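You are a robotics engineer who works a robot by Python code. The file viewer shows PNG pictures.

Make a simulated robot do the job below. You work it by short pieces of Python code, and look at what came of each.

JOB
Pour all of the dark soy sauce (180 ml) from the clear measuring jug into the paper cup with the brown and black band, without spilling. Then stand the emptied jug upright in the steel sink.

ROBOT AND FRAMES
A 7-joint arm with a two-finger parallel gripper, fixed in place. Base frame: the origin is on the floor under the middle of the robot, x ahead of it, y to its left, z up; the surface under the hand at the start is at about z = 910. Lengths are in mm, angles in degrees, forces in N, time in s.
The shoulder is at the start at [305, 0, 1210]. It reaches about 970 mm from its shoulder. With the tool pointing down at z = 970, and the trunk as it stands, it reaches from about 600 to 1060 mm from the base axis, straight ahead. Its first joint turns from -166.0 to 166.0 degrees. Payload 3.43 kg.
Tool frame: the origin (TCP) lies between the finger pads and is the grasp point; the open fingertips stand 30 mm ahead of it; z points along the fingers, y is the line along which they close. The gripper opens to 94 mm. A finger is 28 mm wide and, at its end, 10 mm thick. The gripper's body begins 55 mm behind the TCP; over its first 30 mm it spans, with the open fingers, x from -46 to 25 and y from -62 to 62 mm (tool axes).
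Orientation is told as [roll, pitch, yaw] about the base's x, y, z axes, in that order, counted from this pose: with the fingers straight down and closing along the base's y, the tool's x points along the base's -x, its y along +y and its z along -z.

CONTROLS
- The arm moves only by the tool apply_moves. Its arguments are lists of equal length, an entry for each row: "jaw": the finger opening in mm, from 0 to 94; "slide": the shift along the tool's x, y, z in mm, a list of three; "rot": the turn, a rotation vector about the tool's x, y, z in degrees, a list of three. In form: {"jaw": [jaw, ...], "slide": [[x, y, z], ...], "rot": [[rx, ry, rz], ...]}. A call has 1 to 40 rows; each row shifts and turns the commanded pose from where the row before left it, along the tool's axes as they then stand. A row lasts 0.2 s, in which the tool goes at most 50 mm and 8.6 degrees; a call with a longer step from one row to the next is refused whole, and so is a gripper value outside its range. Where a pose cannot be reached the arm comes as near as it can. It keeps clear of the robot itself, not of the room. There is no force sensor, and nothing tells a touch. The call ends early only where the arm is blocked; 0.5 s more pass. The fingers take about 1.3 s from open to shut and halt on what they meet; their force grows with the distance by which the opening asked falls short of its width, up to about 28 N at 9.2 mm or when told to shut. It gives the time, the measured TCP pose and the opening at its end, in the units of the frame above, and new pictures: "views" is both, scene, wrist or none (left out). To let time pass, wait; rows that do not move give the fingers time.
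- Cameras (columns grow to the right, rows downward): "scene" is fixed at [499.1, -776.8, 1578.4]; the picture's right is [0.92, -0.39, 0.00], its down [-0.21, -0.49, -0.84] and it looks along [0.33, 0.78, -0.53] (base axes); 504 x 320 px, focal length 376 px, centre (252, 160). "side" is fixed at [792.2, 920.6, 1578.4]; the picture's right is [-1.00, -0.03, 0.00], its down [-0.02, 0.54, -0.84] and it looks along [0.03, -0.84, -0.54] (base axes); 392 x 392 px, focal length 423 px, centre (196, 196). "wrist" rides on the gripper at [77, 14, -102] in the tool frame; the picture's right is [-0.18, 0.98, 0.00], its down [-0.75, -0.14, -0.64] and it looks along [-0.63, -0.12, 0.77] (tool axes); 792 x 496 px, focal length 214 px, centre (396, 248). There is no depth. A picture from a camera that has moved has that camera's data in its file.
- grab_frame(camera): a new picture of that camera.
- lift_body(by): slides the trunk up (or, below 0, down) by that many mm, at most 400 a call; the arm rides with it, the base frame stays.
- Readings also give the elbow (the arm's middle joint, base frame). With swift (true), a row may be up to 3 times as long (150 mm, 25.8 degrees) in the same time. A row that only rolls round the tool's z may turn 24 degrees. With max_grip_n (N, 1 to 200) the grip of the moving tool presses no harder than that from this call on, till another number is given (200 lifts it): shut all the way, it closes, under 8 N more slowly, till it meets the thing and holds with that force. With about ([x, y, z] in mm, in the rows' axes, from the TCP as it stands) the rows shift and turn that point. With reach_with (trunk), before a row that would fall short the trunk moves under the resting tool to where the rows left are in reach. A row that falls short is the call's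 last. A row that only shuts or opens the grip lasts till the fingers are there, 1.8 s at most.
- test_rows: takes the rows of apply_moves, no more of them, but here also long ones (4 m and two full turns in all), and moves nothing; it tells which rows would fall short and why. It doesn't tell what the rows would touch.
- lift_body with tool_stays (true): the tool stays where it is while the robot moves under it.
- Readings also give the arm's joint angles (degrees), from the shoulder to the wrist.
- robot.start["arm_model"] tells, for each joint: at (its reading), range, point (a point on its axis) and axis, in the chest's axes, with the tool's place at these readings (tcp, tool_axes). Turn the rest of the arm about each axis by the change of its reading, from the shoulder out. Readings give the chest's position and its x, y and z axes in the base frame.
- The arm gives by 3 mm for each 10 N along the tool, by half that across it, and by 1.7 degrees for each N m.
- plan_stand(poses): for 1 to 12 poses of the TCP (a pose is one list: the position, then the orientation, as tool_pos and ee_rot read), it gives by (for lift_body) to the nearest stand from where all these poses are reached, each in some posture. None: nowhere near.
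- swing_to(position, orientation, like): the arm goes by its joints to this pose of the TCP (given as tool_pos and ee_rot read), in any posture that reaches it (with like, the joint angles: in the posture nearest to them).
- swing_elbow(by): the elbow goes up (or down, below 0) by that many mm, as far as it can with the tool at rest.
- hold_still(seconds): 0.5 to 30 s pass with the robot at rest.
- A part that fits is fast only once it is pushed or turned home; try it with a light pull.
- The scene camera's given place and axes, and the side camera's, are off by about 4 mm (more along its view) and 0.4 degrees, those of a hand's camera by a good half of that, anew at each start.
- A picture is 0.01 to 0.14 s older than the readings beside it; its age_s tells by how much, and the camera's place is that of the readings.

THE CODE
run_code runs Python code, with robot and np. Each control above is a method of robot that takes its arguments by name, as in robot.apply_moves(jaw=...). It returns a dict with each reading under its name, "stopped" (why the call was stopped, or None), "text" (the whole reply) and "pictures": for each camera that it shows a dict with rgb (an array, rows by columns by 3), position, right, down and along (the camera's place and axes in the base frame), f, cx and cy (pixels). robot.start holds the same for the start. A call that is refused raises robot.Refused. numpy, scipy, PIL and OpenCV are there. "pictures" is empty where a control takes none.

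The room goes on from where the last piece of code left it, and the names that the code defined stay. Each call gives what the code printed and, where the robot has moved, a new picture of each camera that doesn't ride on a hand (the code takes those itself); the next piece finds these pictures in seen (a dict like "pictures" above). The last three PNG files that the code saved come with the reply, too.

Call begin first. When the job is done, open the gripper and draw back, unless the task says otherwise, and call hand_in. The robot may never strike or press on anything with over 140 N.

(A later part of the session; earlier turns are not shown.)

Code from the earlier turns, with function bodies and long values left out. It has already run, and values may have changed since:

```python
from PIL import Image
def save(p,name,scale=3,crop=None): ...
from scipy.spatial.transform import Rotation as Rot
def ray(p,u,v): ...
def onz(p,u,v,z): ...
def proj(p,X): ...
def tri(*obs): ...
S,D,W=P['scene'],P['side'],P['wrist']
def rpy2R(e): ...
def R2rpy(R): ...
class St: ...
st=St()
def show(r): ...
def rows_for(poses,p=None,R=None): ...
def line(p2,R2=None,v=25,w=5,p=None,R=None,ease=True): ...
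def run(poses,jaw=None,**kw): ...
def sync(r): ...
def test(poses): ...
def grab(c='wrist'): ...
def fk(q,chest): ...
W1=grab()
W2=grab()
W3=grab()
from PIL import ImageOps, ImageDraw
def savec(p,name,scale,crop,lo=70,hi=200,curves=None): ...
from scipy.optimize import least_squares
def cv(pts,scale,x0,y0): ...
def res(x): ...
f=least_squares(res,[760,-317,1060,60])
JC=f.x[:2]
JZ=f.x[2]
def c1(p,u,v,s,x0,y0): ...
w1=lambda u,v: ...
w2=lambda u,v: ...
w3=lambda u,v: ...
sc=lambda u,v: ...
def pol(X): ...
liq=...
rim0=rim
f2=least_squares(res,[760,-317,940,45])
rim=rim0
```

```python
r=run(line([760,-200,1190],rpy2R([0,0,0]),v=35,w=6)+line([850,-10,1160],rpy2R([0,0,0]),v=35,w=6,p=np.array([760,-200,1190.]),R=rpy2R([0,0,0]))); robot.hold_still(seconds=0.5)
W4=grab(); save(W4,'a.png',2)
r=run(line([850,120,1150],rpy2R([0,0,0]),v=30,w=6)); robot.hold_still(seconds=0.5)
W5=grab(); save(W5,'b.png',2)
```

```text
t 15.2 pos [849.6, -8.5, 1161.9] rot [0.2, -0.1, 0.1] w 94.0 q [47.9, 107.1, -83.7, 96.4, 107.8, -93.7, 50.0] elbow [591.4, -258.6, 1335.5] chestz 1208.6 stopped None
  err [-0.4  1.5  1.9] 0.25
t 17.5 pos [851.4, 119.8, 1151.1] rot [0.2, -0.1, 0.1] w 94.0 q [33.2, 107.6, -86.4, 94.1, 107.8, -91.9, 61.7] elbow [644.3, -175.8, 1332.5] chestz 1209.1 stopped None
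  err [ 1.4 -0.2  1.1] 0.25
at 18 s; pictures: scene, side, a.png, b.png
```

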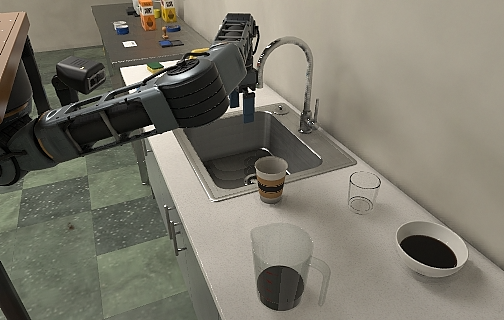

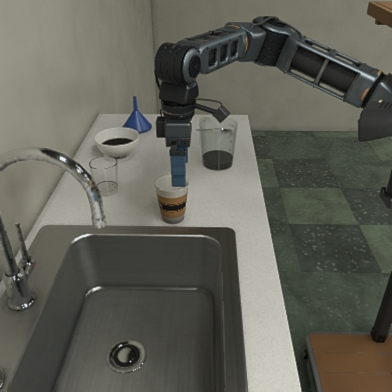

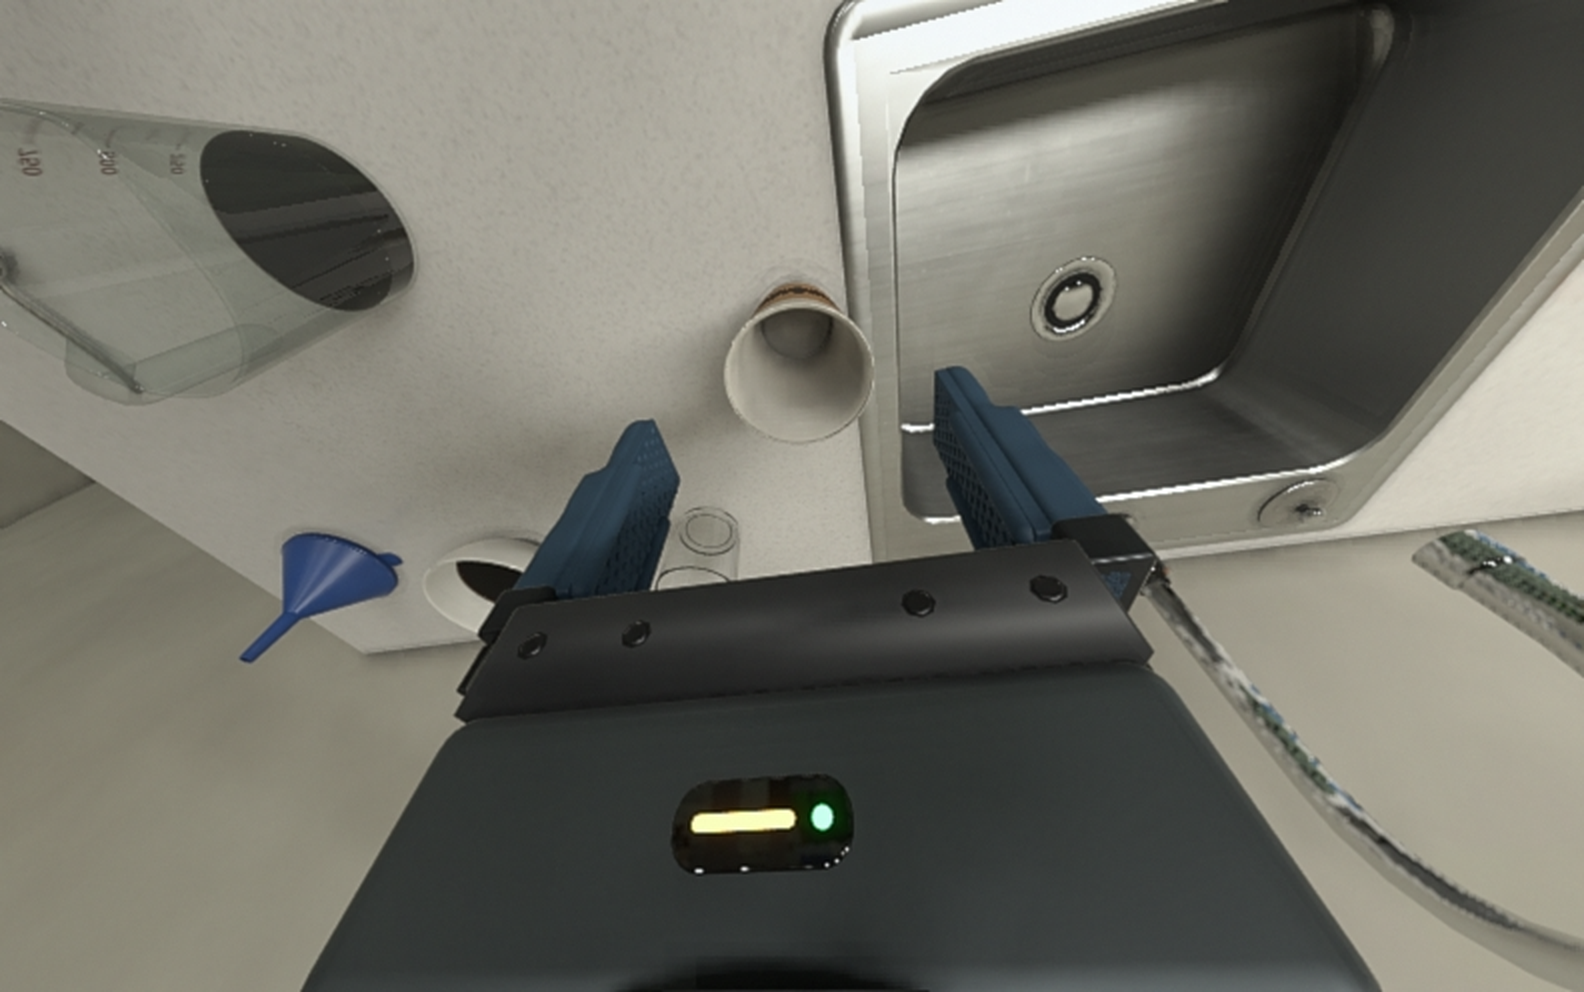

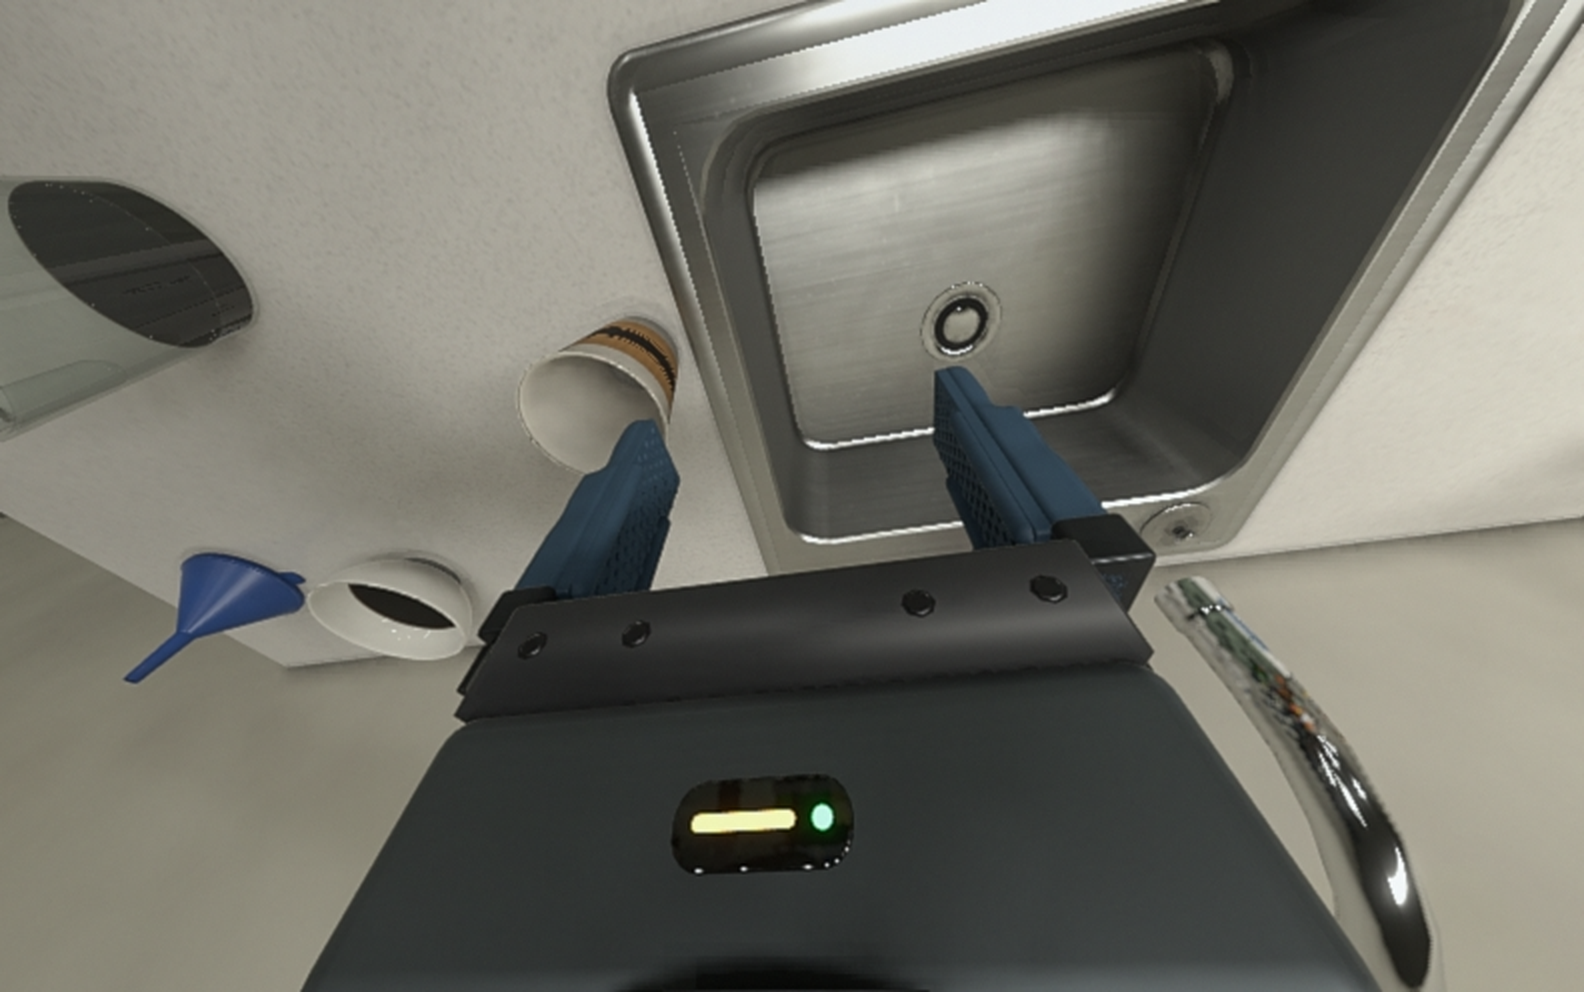

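```python
rim={'W4':(W4,cv([(724,374),(874,368),(800,443),(800,304),(745,325),(853,325),(750,425),(850,423)],2,0,0)),
'W5':(W5,cv([(517,402),(535,365),(580,350),(630,368),(540,447),(575,470)],2,0,0)),
'W3':(W3,cv([(1167,553),(1190,578),(1240,574),(1290,548),(1306,517),(1280,498),(1220,507)],2,0,0)),
'D':(D,cv([(115,667),(388,660),(250,590),(255,737)],8,140,100)),
'S':(S,cv([(765,493),(864,497),(814,469),(814,523)],3,0,0))}
f=least_squares(res,[883,-10,1019,44]); print('cup',f.x,np.array(res(f.x)))
CC=f.x[:2];CZ=f.x[2];CR=f.x[3]
print('drain',tri((W4,1073/2,299/2),(W5,961/2,321/2),(W,982/2,360/2),(D,381/3,1068/3)))
for n,(u,v) in {'fl':(760,170),'fr':(1215,55),'br':(1115,400),'bl':(812,446)}.items(): print(n,onz(W5,u/2,v/2,740))
for n,(u,v) in {'tl':(700,200),'tf':(900,75),'tb':(900,530),'tr':(1400,270)}.items(): print(n,onz(W5,u/2,v/2,912))
print('floor corner',tri((W5,1113/2,399/2),(W4,1215/2,377/2),(W,1083/2,413/2)), tri((W5,812/2,445/2),(D,268/3,872/3)))
print('glass',tri((S,1096/3,541/3),(D,311/3,487/3)),'bowl',tri((S,1297/3,740/3),(D,352/3,410/3)))
print('wall',onz(W5,1400/2,538/2,910),onz(W5,330/2,664/2,910))
# volume
g=np.mgrid[-60:60:1.,-60:60:1.,0:141:1.].reshape(3,-1)+0.5
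ins=np.hypot(g[0],g[1])<47+10*g[2]/141; g=g[:,ins]
for th in range(55,95,3):
    t=np.radians(th); h=-(g[0]-70)*np.sin(t)+(g[2]-140)*np.cos(t); h2=-(g[0]-55)*np.sin(t)+(g[2]-115)*np.cos(t)
    print(th,(h<0).sum()/1000,(np.minimum(h,h2)<0).sum()/1000)
```

```text
cup [ 885.8   -9.  1020.4   45.4] [ 0.5 -1.  -0.6 -1.6 -0.2 -1.8 -0.7 -1.3  0.4 -1.9 -0.6 -0.5  1.   0.3  1.4 -0.6  4.   3.9 -1.2 -1.   3.9 -4.2  1.1 -1.7  2.7 -0.1 -0.3 -0.8  0.4]
drain (array([973.1, 302.7, 737.6]), array([1.9, 1.9, 1. , 2.6]))
fl [793.4 101.6 740. ]
fr [788.4 496.9 740. ]
br [1115.9  508.3  740. ]
bl [1113.   102.4  740. ]
tl [795.5  69.8 912. ]
tf [759.8 201.2 912. ]
tb [1129.   192.8  912. ]
tr [929.  556.9 912. ]
floor corner (array([1095.9,  484.8,  765.1]), array([2. , 1.8, 1.1])) (array([1108. ,  103.3,  741.8]), array([1.8, 1.8]))
glass (array([1092.1, -149.2, 1000.8]), array([1.7, 1.7])) bowl (array([1098.8, -383.2,  973.2]), array([1.3, 1.3]))
wall [1252.3  760.8  910. ] [1260.1 -684.5  910. ]
55 333.26 333.26
58 269.046 269.046
61 209.698 220.128
64 156.566 180.648
67 109.604 144.318
70 69.424 111.018
73 37.394 81.346
76 14.226 55.32
79 1.532 32.448
82 0.0 14.256
85 0.0 1.958
88 0.0 0.176
91 0.0 0.44
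94 0.0 1.17
at 18 s; pictures: none, as the robot has not moved
```

```python
CC=np.array([885.5,-9.]);CZ=1020.
HD=123.3
def Rj(phi,th): return Rot.from_euler('ZY',[phi,th],degrees=True).as_matrix()
G_p=np.array([-85,0,102.]); G_R=np.diag([1.,-1,-1]); SP=np.array([71.5,0,144.])
def tool_from_jug(o,R): return (o+R@G_p,R@G_R)
def tool_from_spout(s,phi,th):
    R=Rj(phi,th); return tool_from_jug(np.array(s)-R@SP,R)
grasp=tool_from_jug(np.array([*JC,910.]),Rj(HD,0)); print(grasp[0],R2rpy(grasp[1]))
up=np.array([0,0,1.])
for phi in (125,150,180,200):
    path=[(grasp[0]+up*170,grasp[1]),grasp,(grasp[0]+up*150,grasp[1]),tool_from_spout([*CC,1200],phi,0)]+[tool_from_spout([*CC,z],phi,th) for th,z in ((20,1130),(40,1070),(55,1045),(70,1040),(85,1040),(100,1040),(110,1040))]
    print(phi); test(path)
```

```text
[ 808.2 -386.5 1012. ] [  0.    0.  -56.7]
125
would fall short: row 10, 11 (row 10: the arm would meet the robot's body; short by 33.0 mm and 12.0 degrees; another posture of the arm reaches the last pose; with reach_with the robot looks for a place from which the rows are in reach)
150
every row is in reach
180
every row is in reach
200
every row is in reach
at 18 s; pictures: scene, side
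```

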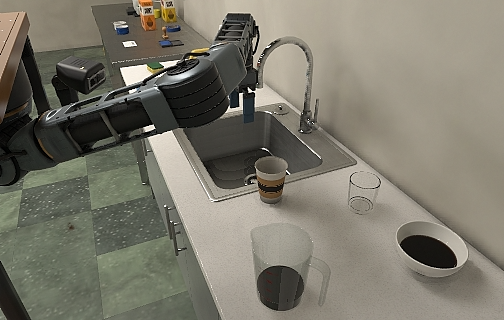

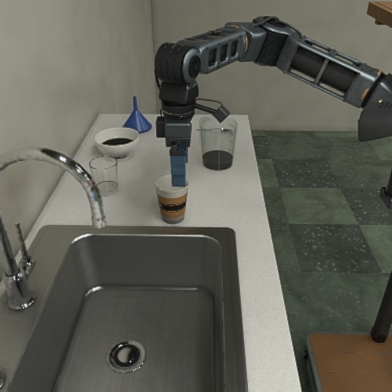

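```python
PHI=185
run(line([880,0,1240],v=35))
run(line(*tool_from_spout([*CC,1110],PHI,40),v=35,w=5))
for th in (55,70,85,100,110):
    run(line(*tool_from_spout([*CC,1080],PHI,th),v=30,w=4))
```

```text
t 20.2 pos [882.7, -0.2, 1242.1] rot [0.2, -0.1, 0.1] w 94.0 q [42.1, 112.3, -80.9, 82.8, 111.5, -100.7, 44.5] elbow [605.4, -221.0, 1368.0] chestz 1206.8 stopped None
  err [ 2.7 -0.2  2.1] 0.25
t 23.1 pos [1031.5, 3.8, 1181.3] rot [0.2, -40.1, 5.0] w 94.0 q [42.2, 102.9, -86.1, 86.5, 75.3, -64.5, 45.6] elbow [623.2, -234.7, 1300.9] chestz 1208.3 stopped None
  err [-0.3 -0.   2.9] 0.22
t 24.8 pos [1008.4, 0.8, 1187.4] rot [0.4, -55.2, 4.6] w 94.0 q [49.4, 101.6, -86.6, 101.6, 55.6, -57.0, 62.0] elbow [592.8, -273.4, 1291.8] chestz 1208.0 stopped None
  err [-0.8 -1.   3.3] 0.31
t 26.5 pos [979.3, 0.5, 1215.5] rot [0.4, -69.9, 4.5] w 94.0 q [54.5, 97.0, -84.1, 113.0, 34.5, -57.8, 73.3] elbow [567.4, -303.4, 1263.1] chestz 1211.4 stopped None
  err [1.2 1.4 2.8] 0.21
t 28.2 pos [940.0, -3.9, 1235.2] rot [1.0, -85.1, 3.9] w 94.0 q [58.9, 90.2, -82.8, 123.3, 12.9, -60.5, 80.6] elbow [546.3, -325.9, 1214.1] chestz 1206.5 stopped None
  err [-0.8  0.3  3. ] 0.17
t 29.9 pos [898.6, -7.2, 1243.6] rot [179.4, -79.8, -174.5] w 94.0 q [62.2, 80.4, -84.6, 130.4, -10.0, -61.3, 83.9] elbow [523.8, -333.8, 1147.8] chestz 1210.3 stopped None
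  err [-1.   0.6  2.2] 0.24
t 31.1 pos [870.7, -10.7, 1242.6] rot [179.3, -69.8, -174.3] w 94.0 q [64.4, 73.3, -86.7, 133.4, -25.7, -59.7, 85.8] elbow [507.7, -332.9, 1093.8] chestz 1209.8 stopped None
  err [-0.8 -0.5  1.2] 0.32
at 31 s; pictures: scene, side
```

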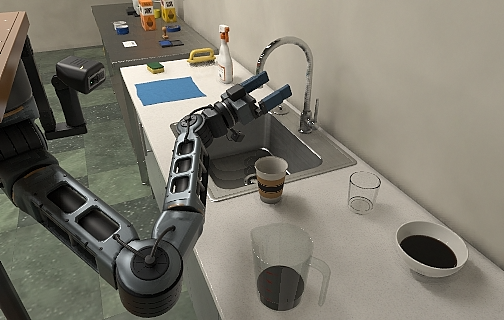

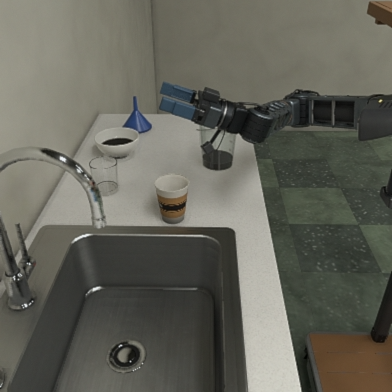

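```python
save(seen['side'],'b.png',5,(130,60,290,230))
run(line(*tool_from_spout([*CC,1080],PHI,75),v=30,w=5))
run(line(*tool_from_spout([*CC,1110],PHI,40),v=30,w=5))
run(line([860,-150,1200],rpy2R([0,0,-20]),v=35,w=6))
run(line(grasp[0]+up*100,grasp[1],v=30,w=6),jaw=56)
robot.hold_still(seconds=0.5)
W6=grab(); save(W6,'a.png',2)
```

```text
t 33.7 pos [967.6, -2.5, 1222.0] rot [0.8, -75.1, 4.1] w 94.0 q [56.2, 95.6, -84.2, 116.6, 26.8, -58.0, 77.4] elbow [561.0, -314.6, 1253.6] chestz 1211.3 stopped None
  err [ 1.3 -0.6  1.7] 0.26
t 36.2 pos [1032.1, 7.1, 1181.3] rot [0.2, -40.0, 5.1] w 94.0 q [42.0, 105.1, -88.3, 86.3, 77.4, -62.5, 46.1] elbow [618.1, -228.9, 1316.0] chestz 1208.4 stopped None
  err [0.3 3.3 2.9] 0.28
t 39.2 pos [860.1, -148.8, 1200.9] rot [0.5, -0.1, -20.2] w 94.0 q [58.1, 108.0, -81.5, 87.2, 107.9, -98.5, 52.2] elbow [540.4, -304.5, 1342.5] chestz 1209.5 stopped None
  err [0.1 1.2 0.9] 0.55
t 42.6 pos [808.7, -385.7, 1112.7] rot [0.1, -0.1, -56.7] w 56.1 q [74.3, 101.5, -88.7, 77.4, 101.0, -93.5, 60.2] elbow [451.1, -369.6, 1291.3] chestz 1207.2 stopped None
  err [0.5 0.8 0.7] 0.14
at 43 s; pictures: scene, side, b.png, a.png
```

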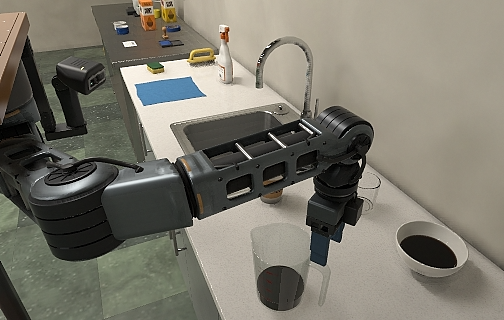

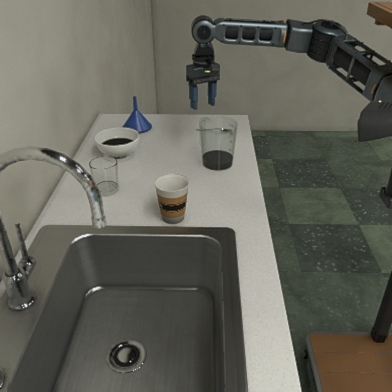

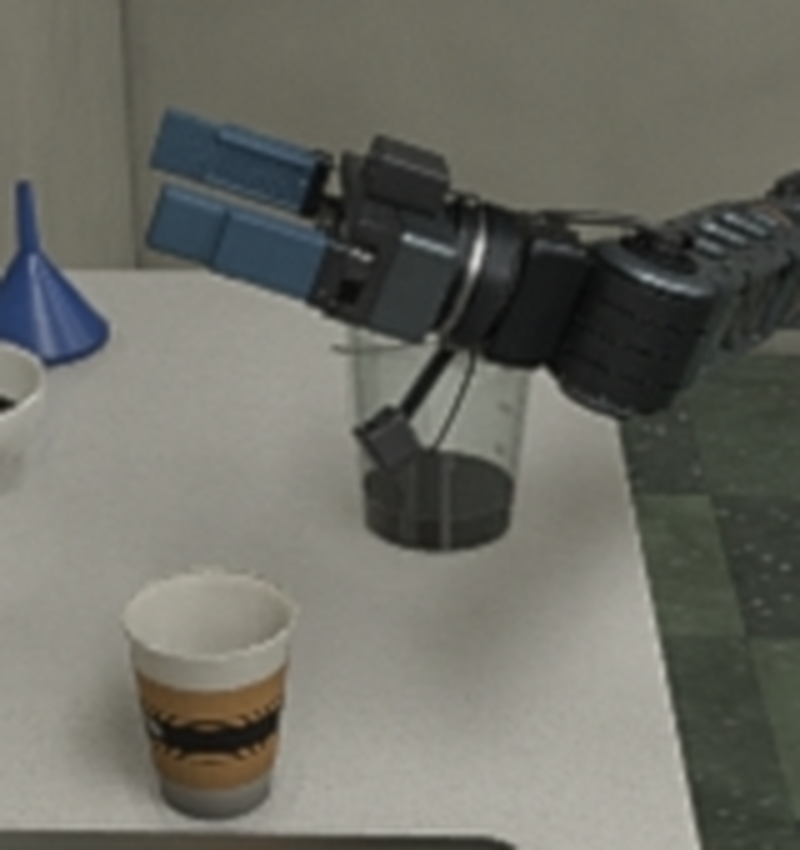

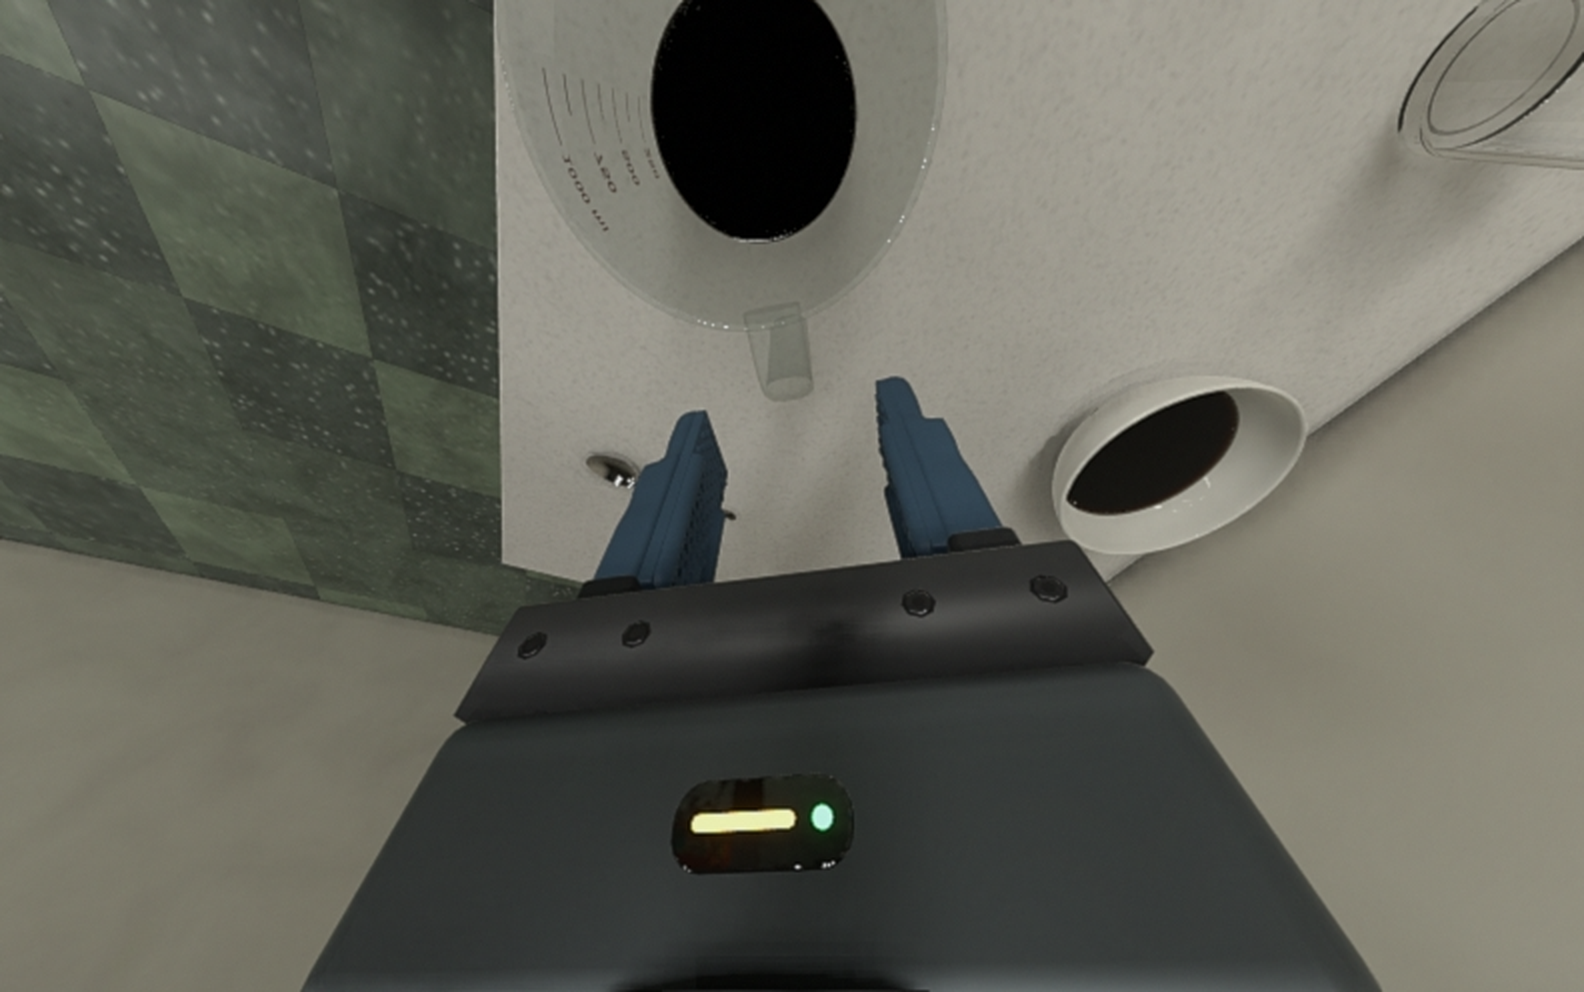

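```python
def jug_curves(o,R):
    a=np.radians(np.arange(0,361,5)); aa=np.abs((np.degrees(a)+180)%360-180)
    rr=59+13*np.exp(-(aa/17)**2)
    c=[np.c_[rr*np.cos(a),rr*np.sin(a),144+0*a],np.c_[50*np.cos(a),50*np.sin(a),0*a]]
    for y in (-10.5,10.5): c.append(np.array([[-58,y,132],[-85,y,131],[-94.4,y,122],[-94.4,y,28]]))
    return [o+x@R.T for x in c]
def finger_curves(r):
    p=np.array(r['tool_pos']);R=rpy2R(r['ee_rot']);w=r['gripper_width']/2
    return [p+np.array([[14,s*w,-40],[14,s*w,30],[-14,s*w,30],[-14,s*w,-40]])@R.T for s in(-1,1)]
J0=(np.array([*JC,910.]),Rj(HD,0))
r=run(line(grasp[0]+up*45,grasp[1],v=12)); r=robot.hold_still(seconds=0.5)
W7=grab(); savec(W7,'a.png',3,(200,0,580,330),30,220,jug_curves(*J0)+finger_curves(r))
S7=grab('scene'); savec(S7,'b.png',7,(235,190,365,320),30,220,jug_curves(*J0)+finger_curves(r))
```

```text
t 44.9 pos [809.0, -385.4, 1056.5] rot [0.1, 0.0, -56.7] w 56.1 q [74.8, 97.0, -91.4, 79.6, 97.2, -89.7, 61.3] elbow [448.7, -376.0, 1261.7] chestz 1210.2 stopped None
  err [ 0.8  1.1 -0.5] 0.1
at 45 s; pictures: scene, side, a.png, b.png
```

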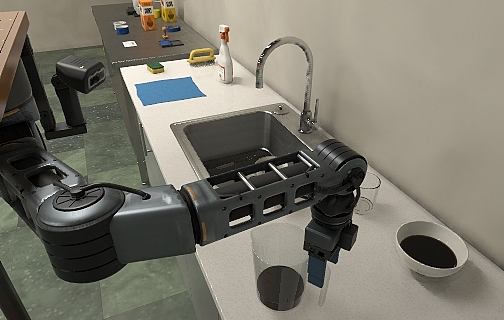

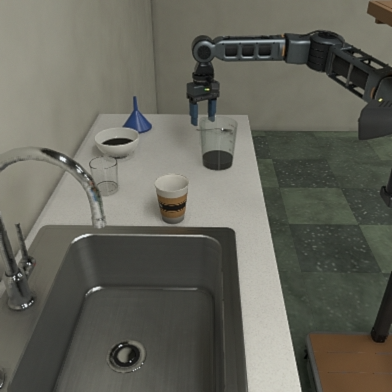

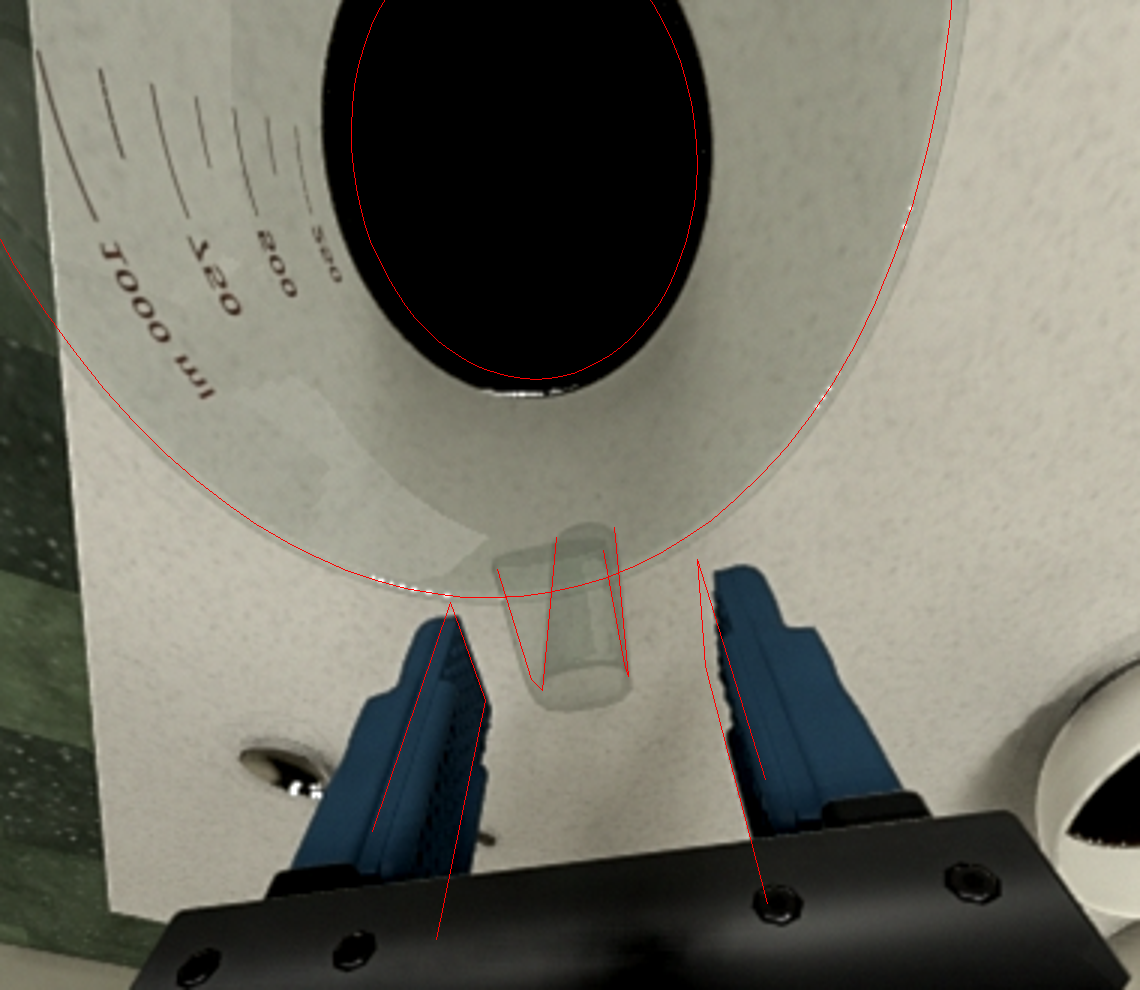

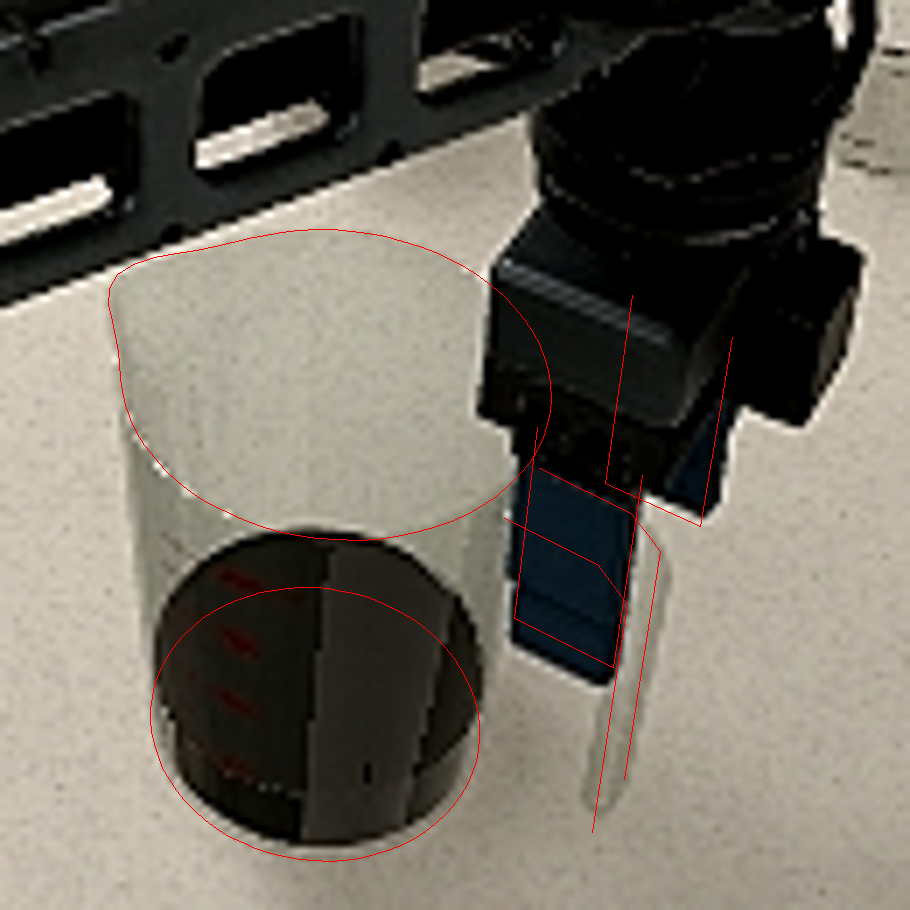

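```python
gp=grasp[0]+grasp[1]@np.array([-1.5,-2.5,0])
r=run(line(gp,grasp[1],v=8),jaw=40); r=robot.hold_still(seconds=0.5); show(r)
W8=grab(); savec(W8,'a.png',3,(200,0,580,330),30,220,jug_curves(*J0)+finger_curves(r))
S8=grab('scene'); savec(S8,'b.png',7,(235,190,365,320),0,220)
```

```text
t 47.5 pos [807.8, -388.1, 1012.1] rot [0.1, 0.1, -56.7] w 40.1 q [75.0, 94.4, -94.0, 79.8, 95.2, -86.7, 61.2] elbow [447.3, -377.8, 1237.6] chestz 1208.2 stopped None
  err [0.9 1.  0.1] 0.14
t 48.0 pos [807.9, -388.1, 1012.2] rot [0.1, 0.1, -56.7] w 40.1 q [75.0, 94.4, -94.0, 79.8, 95.2, -86.7, 61.2] elbow [447.3, -377.8, 1237.6] chestz 1208.1 stopped None
at 48 s; pictures: scene, side, a.png, b.png
```

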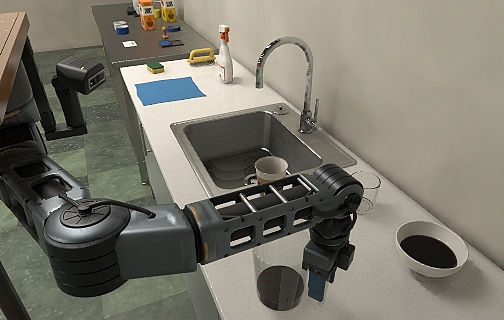

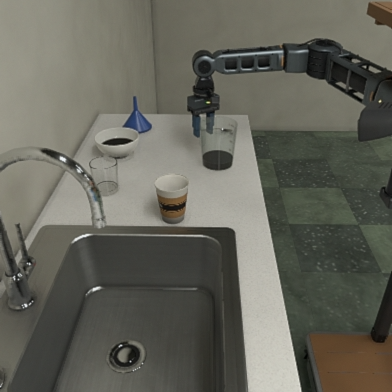

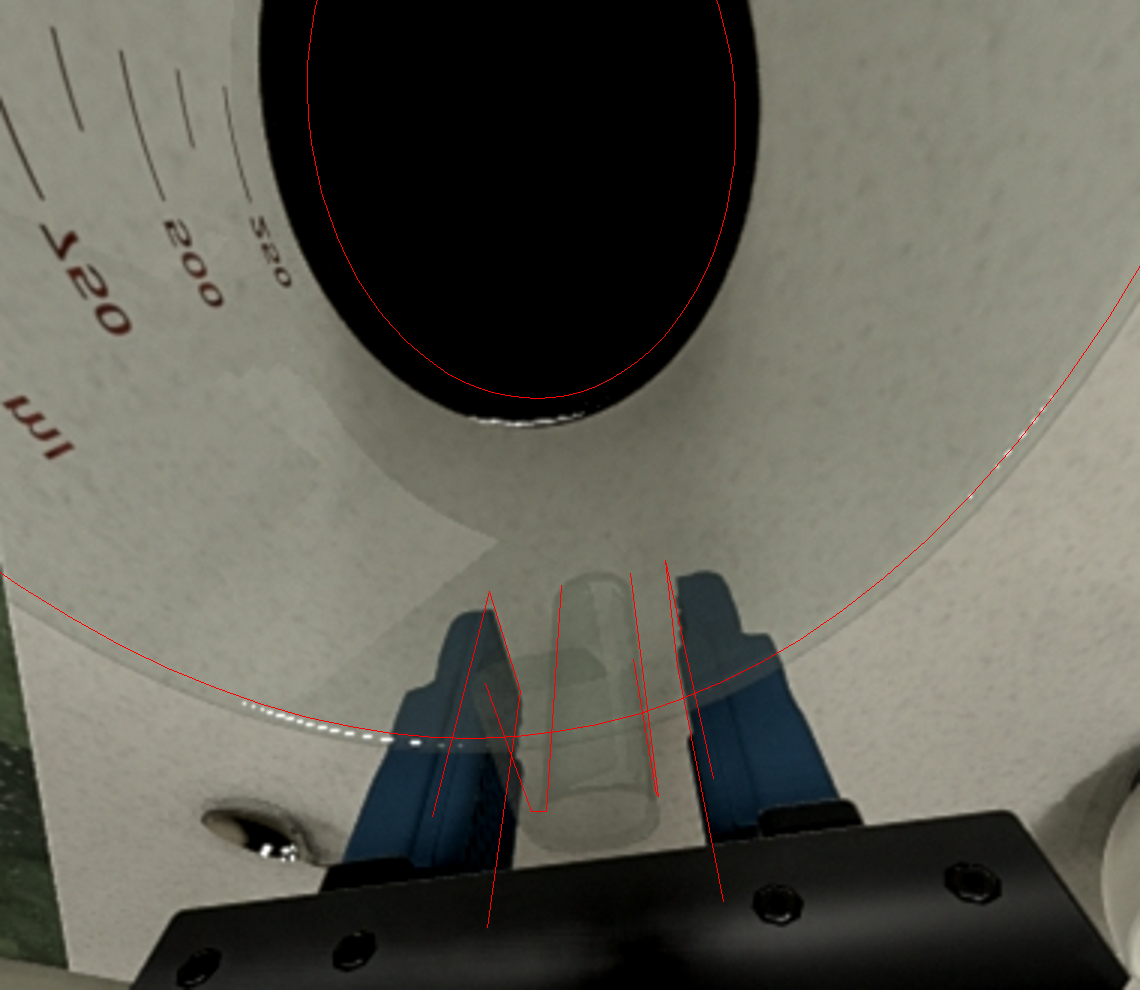

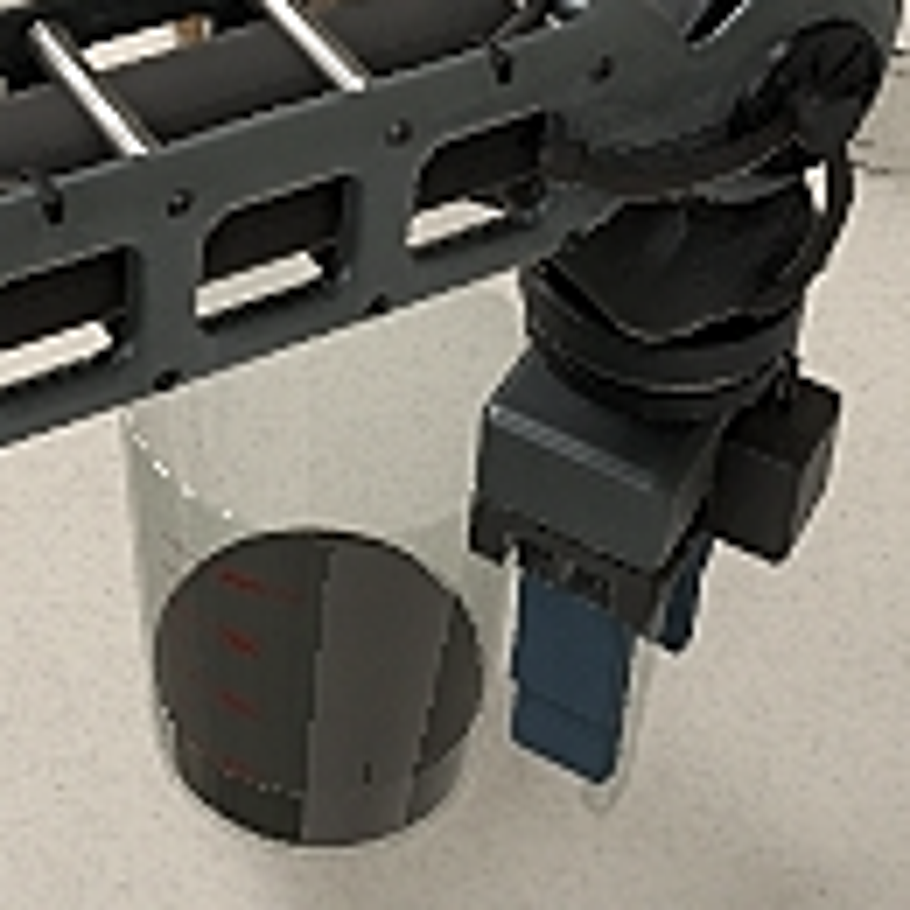

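```python
r=run([(st.p,st.R)]*2,jaw=28)
r=run([(st.p,st.R)]*1,jaw=0); r=robot.hold_still(seconds=0.7); show(r)
rg=r; W9=grab()
def relpose(r,J):
    p=np.array(r['tool_pos']);R=rpy2R(r['ee_rot']); return R.T@(J[0]-p),R.T@J[1]
def jugpose(r,rel):
    p=np.array(r['tool_pos']);R=rpy2R(r['ee_rot']); return p+R@rel[0],R@rel[1]
REL=relpose(rg,J0); print(REL[0])
savec(W9,'a.png',2,(100,0,680,330),30,220,jug_curves(*J0))
r=run(line(st.p+up*25,v=5)); r=robot.hold_still(seconds=1); show(r)
W10=grab(); savec(W10,'b.png',2,(100,0,680,330),30,220,jug_curves(*jugpose(r,REL)))
D10=grab('side'); savec(D10,'c.png',8,(170,70,270,180),30,220,jug_curves(*jugpose(r,REL)))
```

```text
t 49.0 pos [808.2, -387.8, 1013.9] rot [0.0, 0.2, -56.7] w 28.0 q [74.9, 94.4, -94.0, 79.7, 95.2, -86.8, 61.2] elbow [447.7, -378.0, 1239.1] chestz 1208.1 stopped None
  err [1.3 1.3 1.9] 0.2
t 49.8 pos [807.7, -388.0, 1014.0] rot [0.1, -0.1, -56.6] w 26.4 q [75.1, 94.4, -93.9, 80.1, 95.0, -86.6, 61.4] elbow [446.4, -377.2, 1236.5] chestz 1208.1 stopped None
  err [0.8 1.1 2. ] 0.17
t 50.5 pos [807.8, -388.9, 1014.0] rot [0.1, -0.1, -56.6] w 26.4 q [75.1, 94.4, -93.9, 80.1, 95.0, -86.6, 61.4] elbow [446.4, -377.2, 1236.5] chestz 1208.1 stopped None
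[ 87.    1.6 103.9]
t 52.5 pos [807.0, -388.8, 1037.3] rot [0.4, 0.0, -56.6] w 26.6 q [75.0, 95.8, -92.9, 79.7, 96.4, -87.9, 61.0] elbow [447.6, -376.3, 1251.2] chestz 1212.1 stopped None
  err [0.1 0.3 0.3] 0.41
t 53.5 pos [807.1, -388.8, 1037.3] rot [0.4, 0.0, -56.6] w 26.1 q [75.0, 95.8, -92.9, 79.7, 96.4, -87.9, 61.0] elbow [447.6, -376.3, 1251.2] chestz 1212.1 stopped None
at 53 s; pictures: scene, side, a.png, b.png, c.png
```

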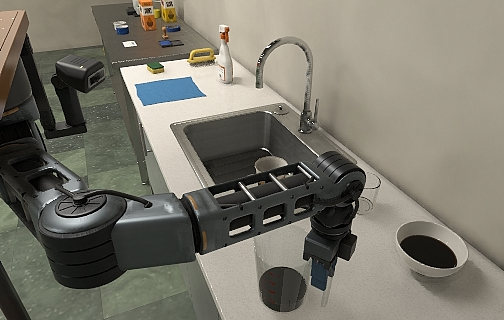

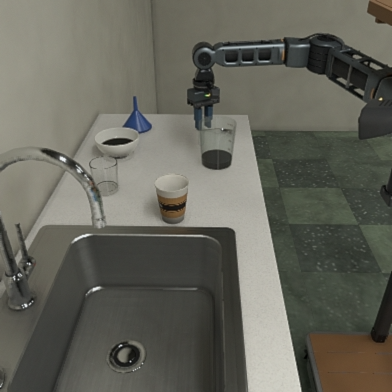

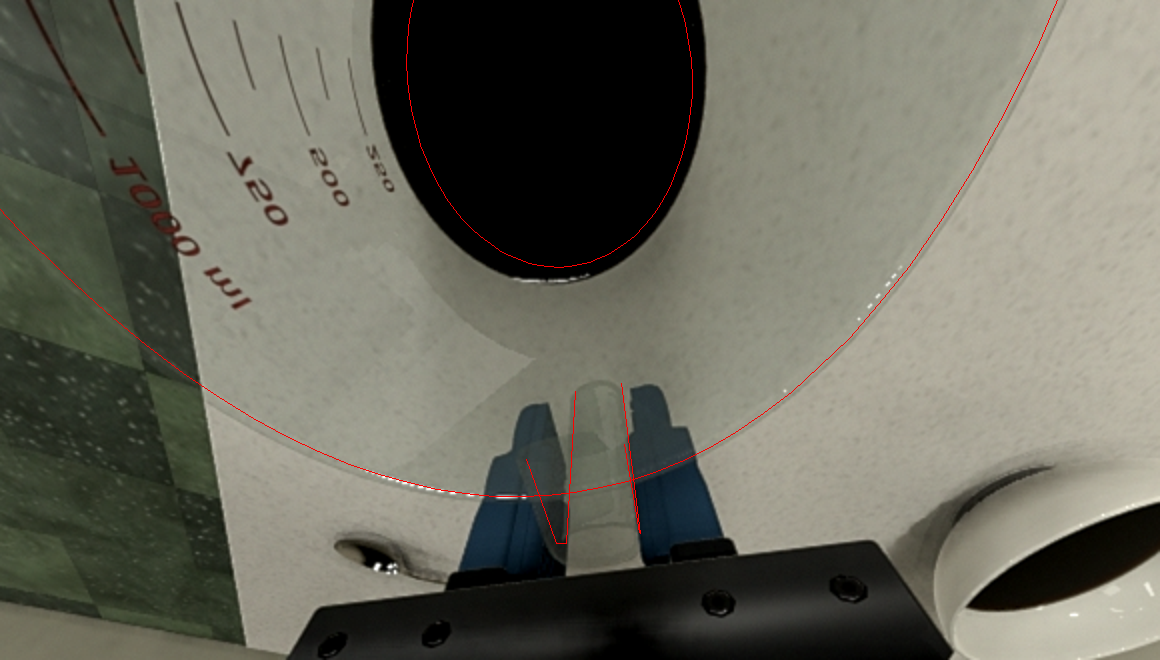

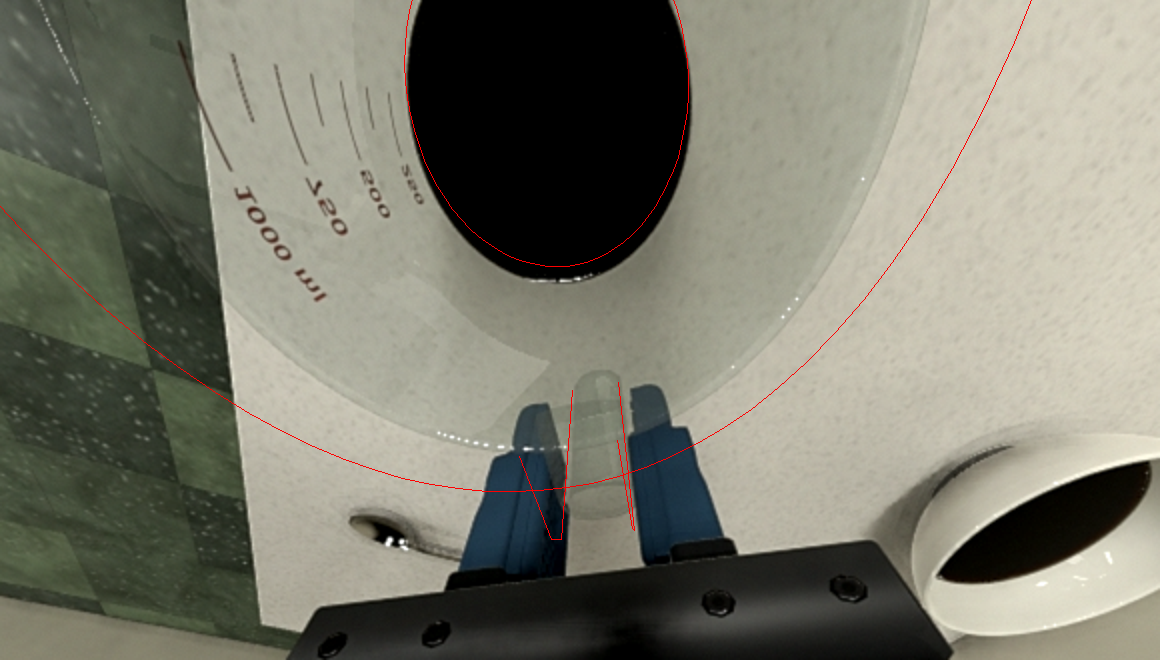

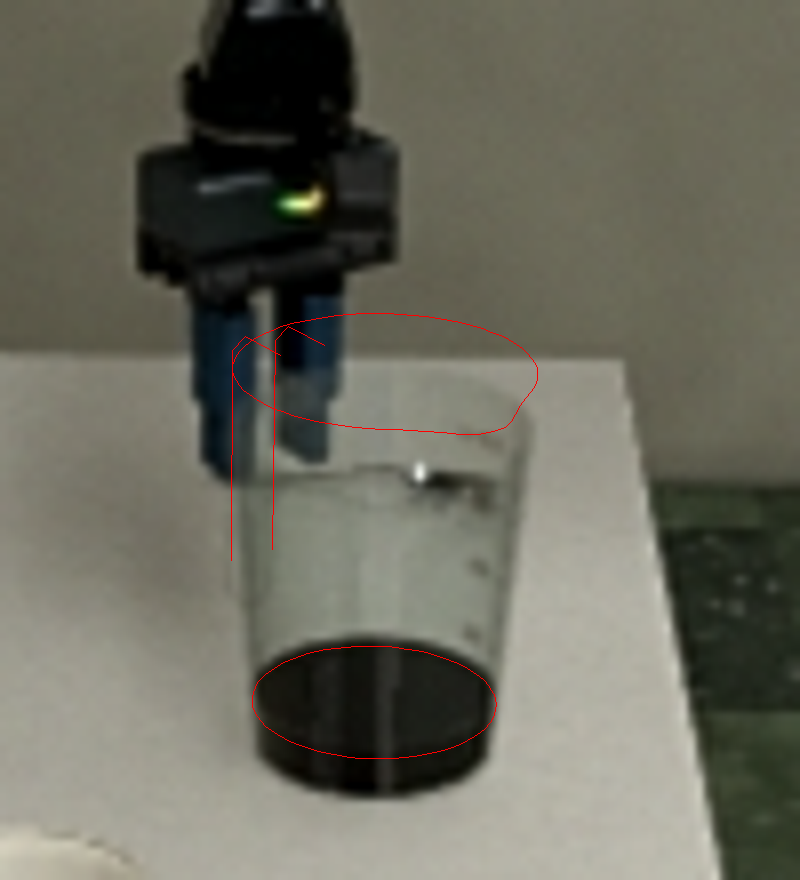

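```python
S10=grab('scene')
def fit_rim(p,pts,J,extra=None,dof=(0,1,2,3,4)):
    def mk(x):
        v=np.zeros(6);v[list(dof)]=x
        return (J[0]+J[1]@v[:3],J[1]@Rot.from_rotvec(v[3:6],degrees=True).as_matrix())
    return mk
savec(S10,'a.png',7,(235,190,365,320),0,220,jug_curves(*J0))
savec(W10,'b.png',2,(100,0,680,330),30,220,jug_curves(*J0))
savec(W10,'c.png',10,(340,170,480,300),0,200)
```

```text
at 53 s; pictures: a.png, b.png, c.png
```

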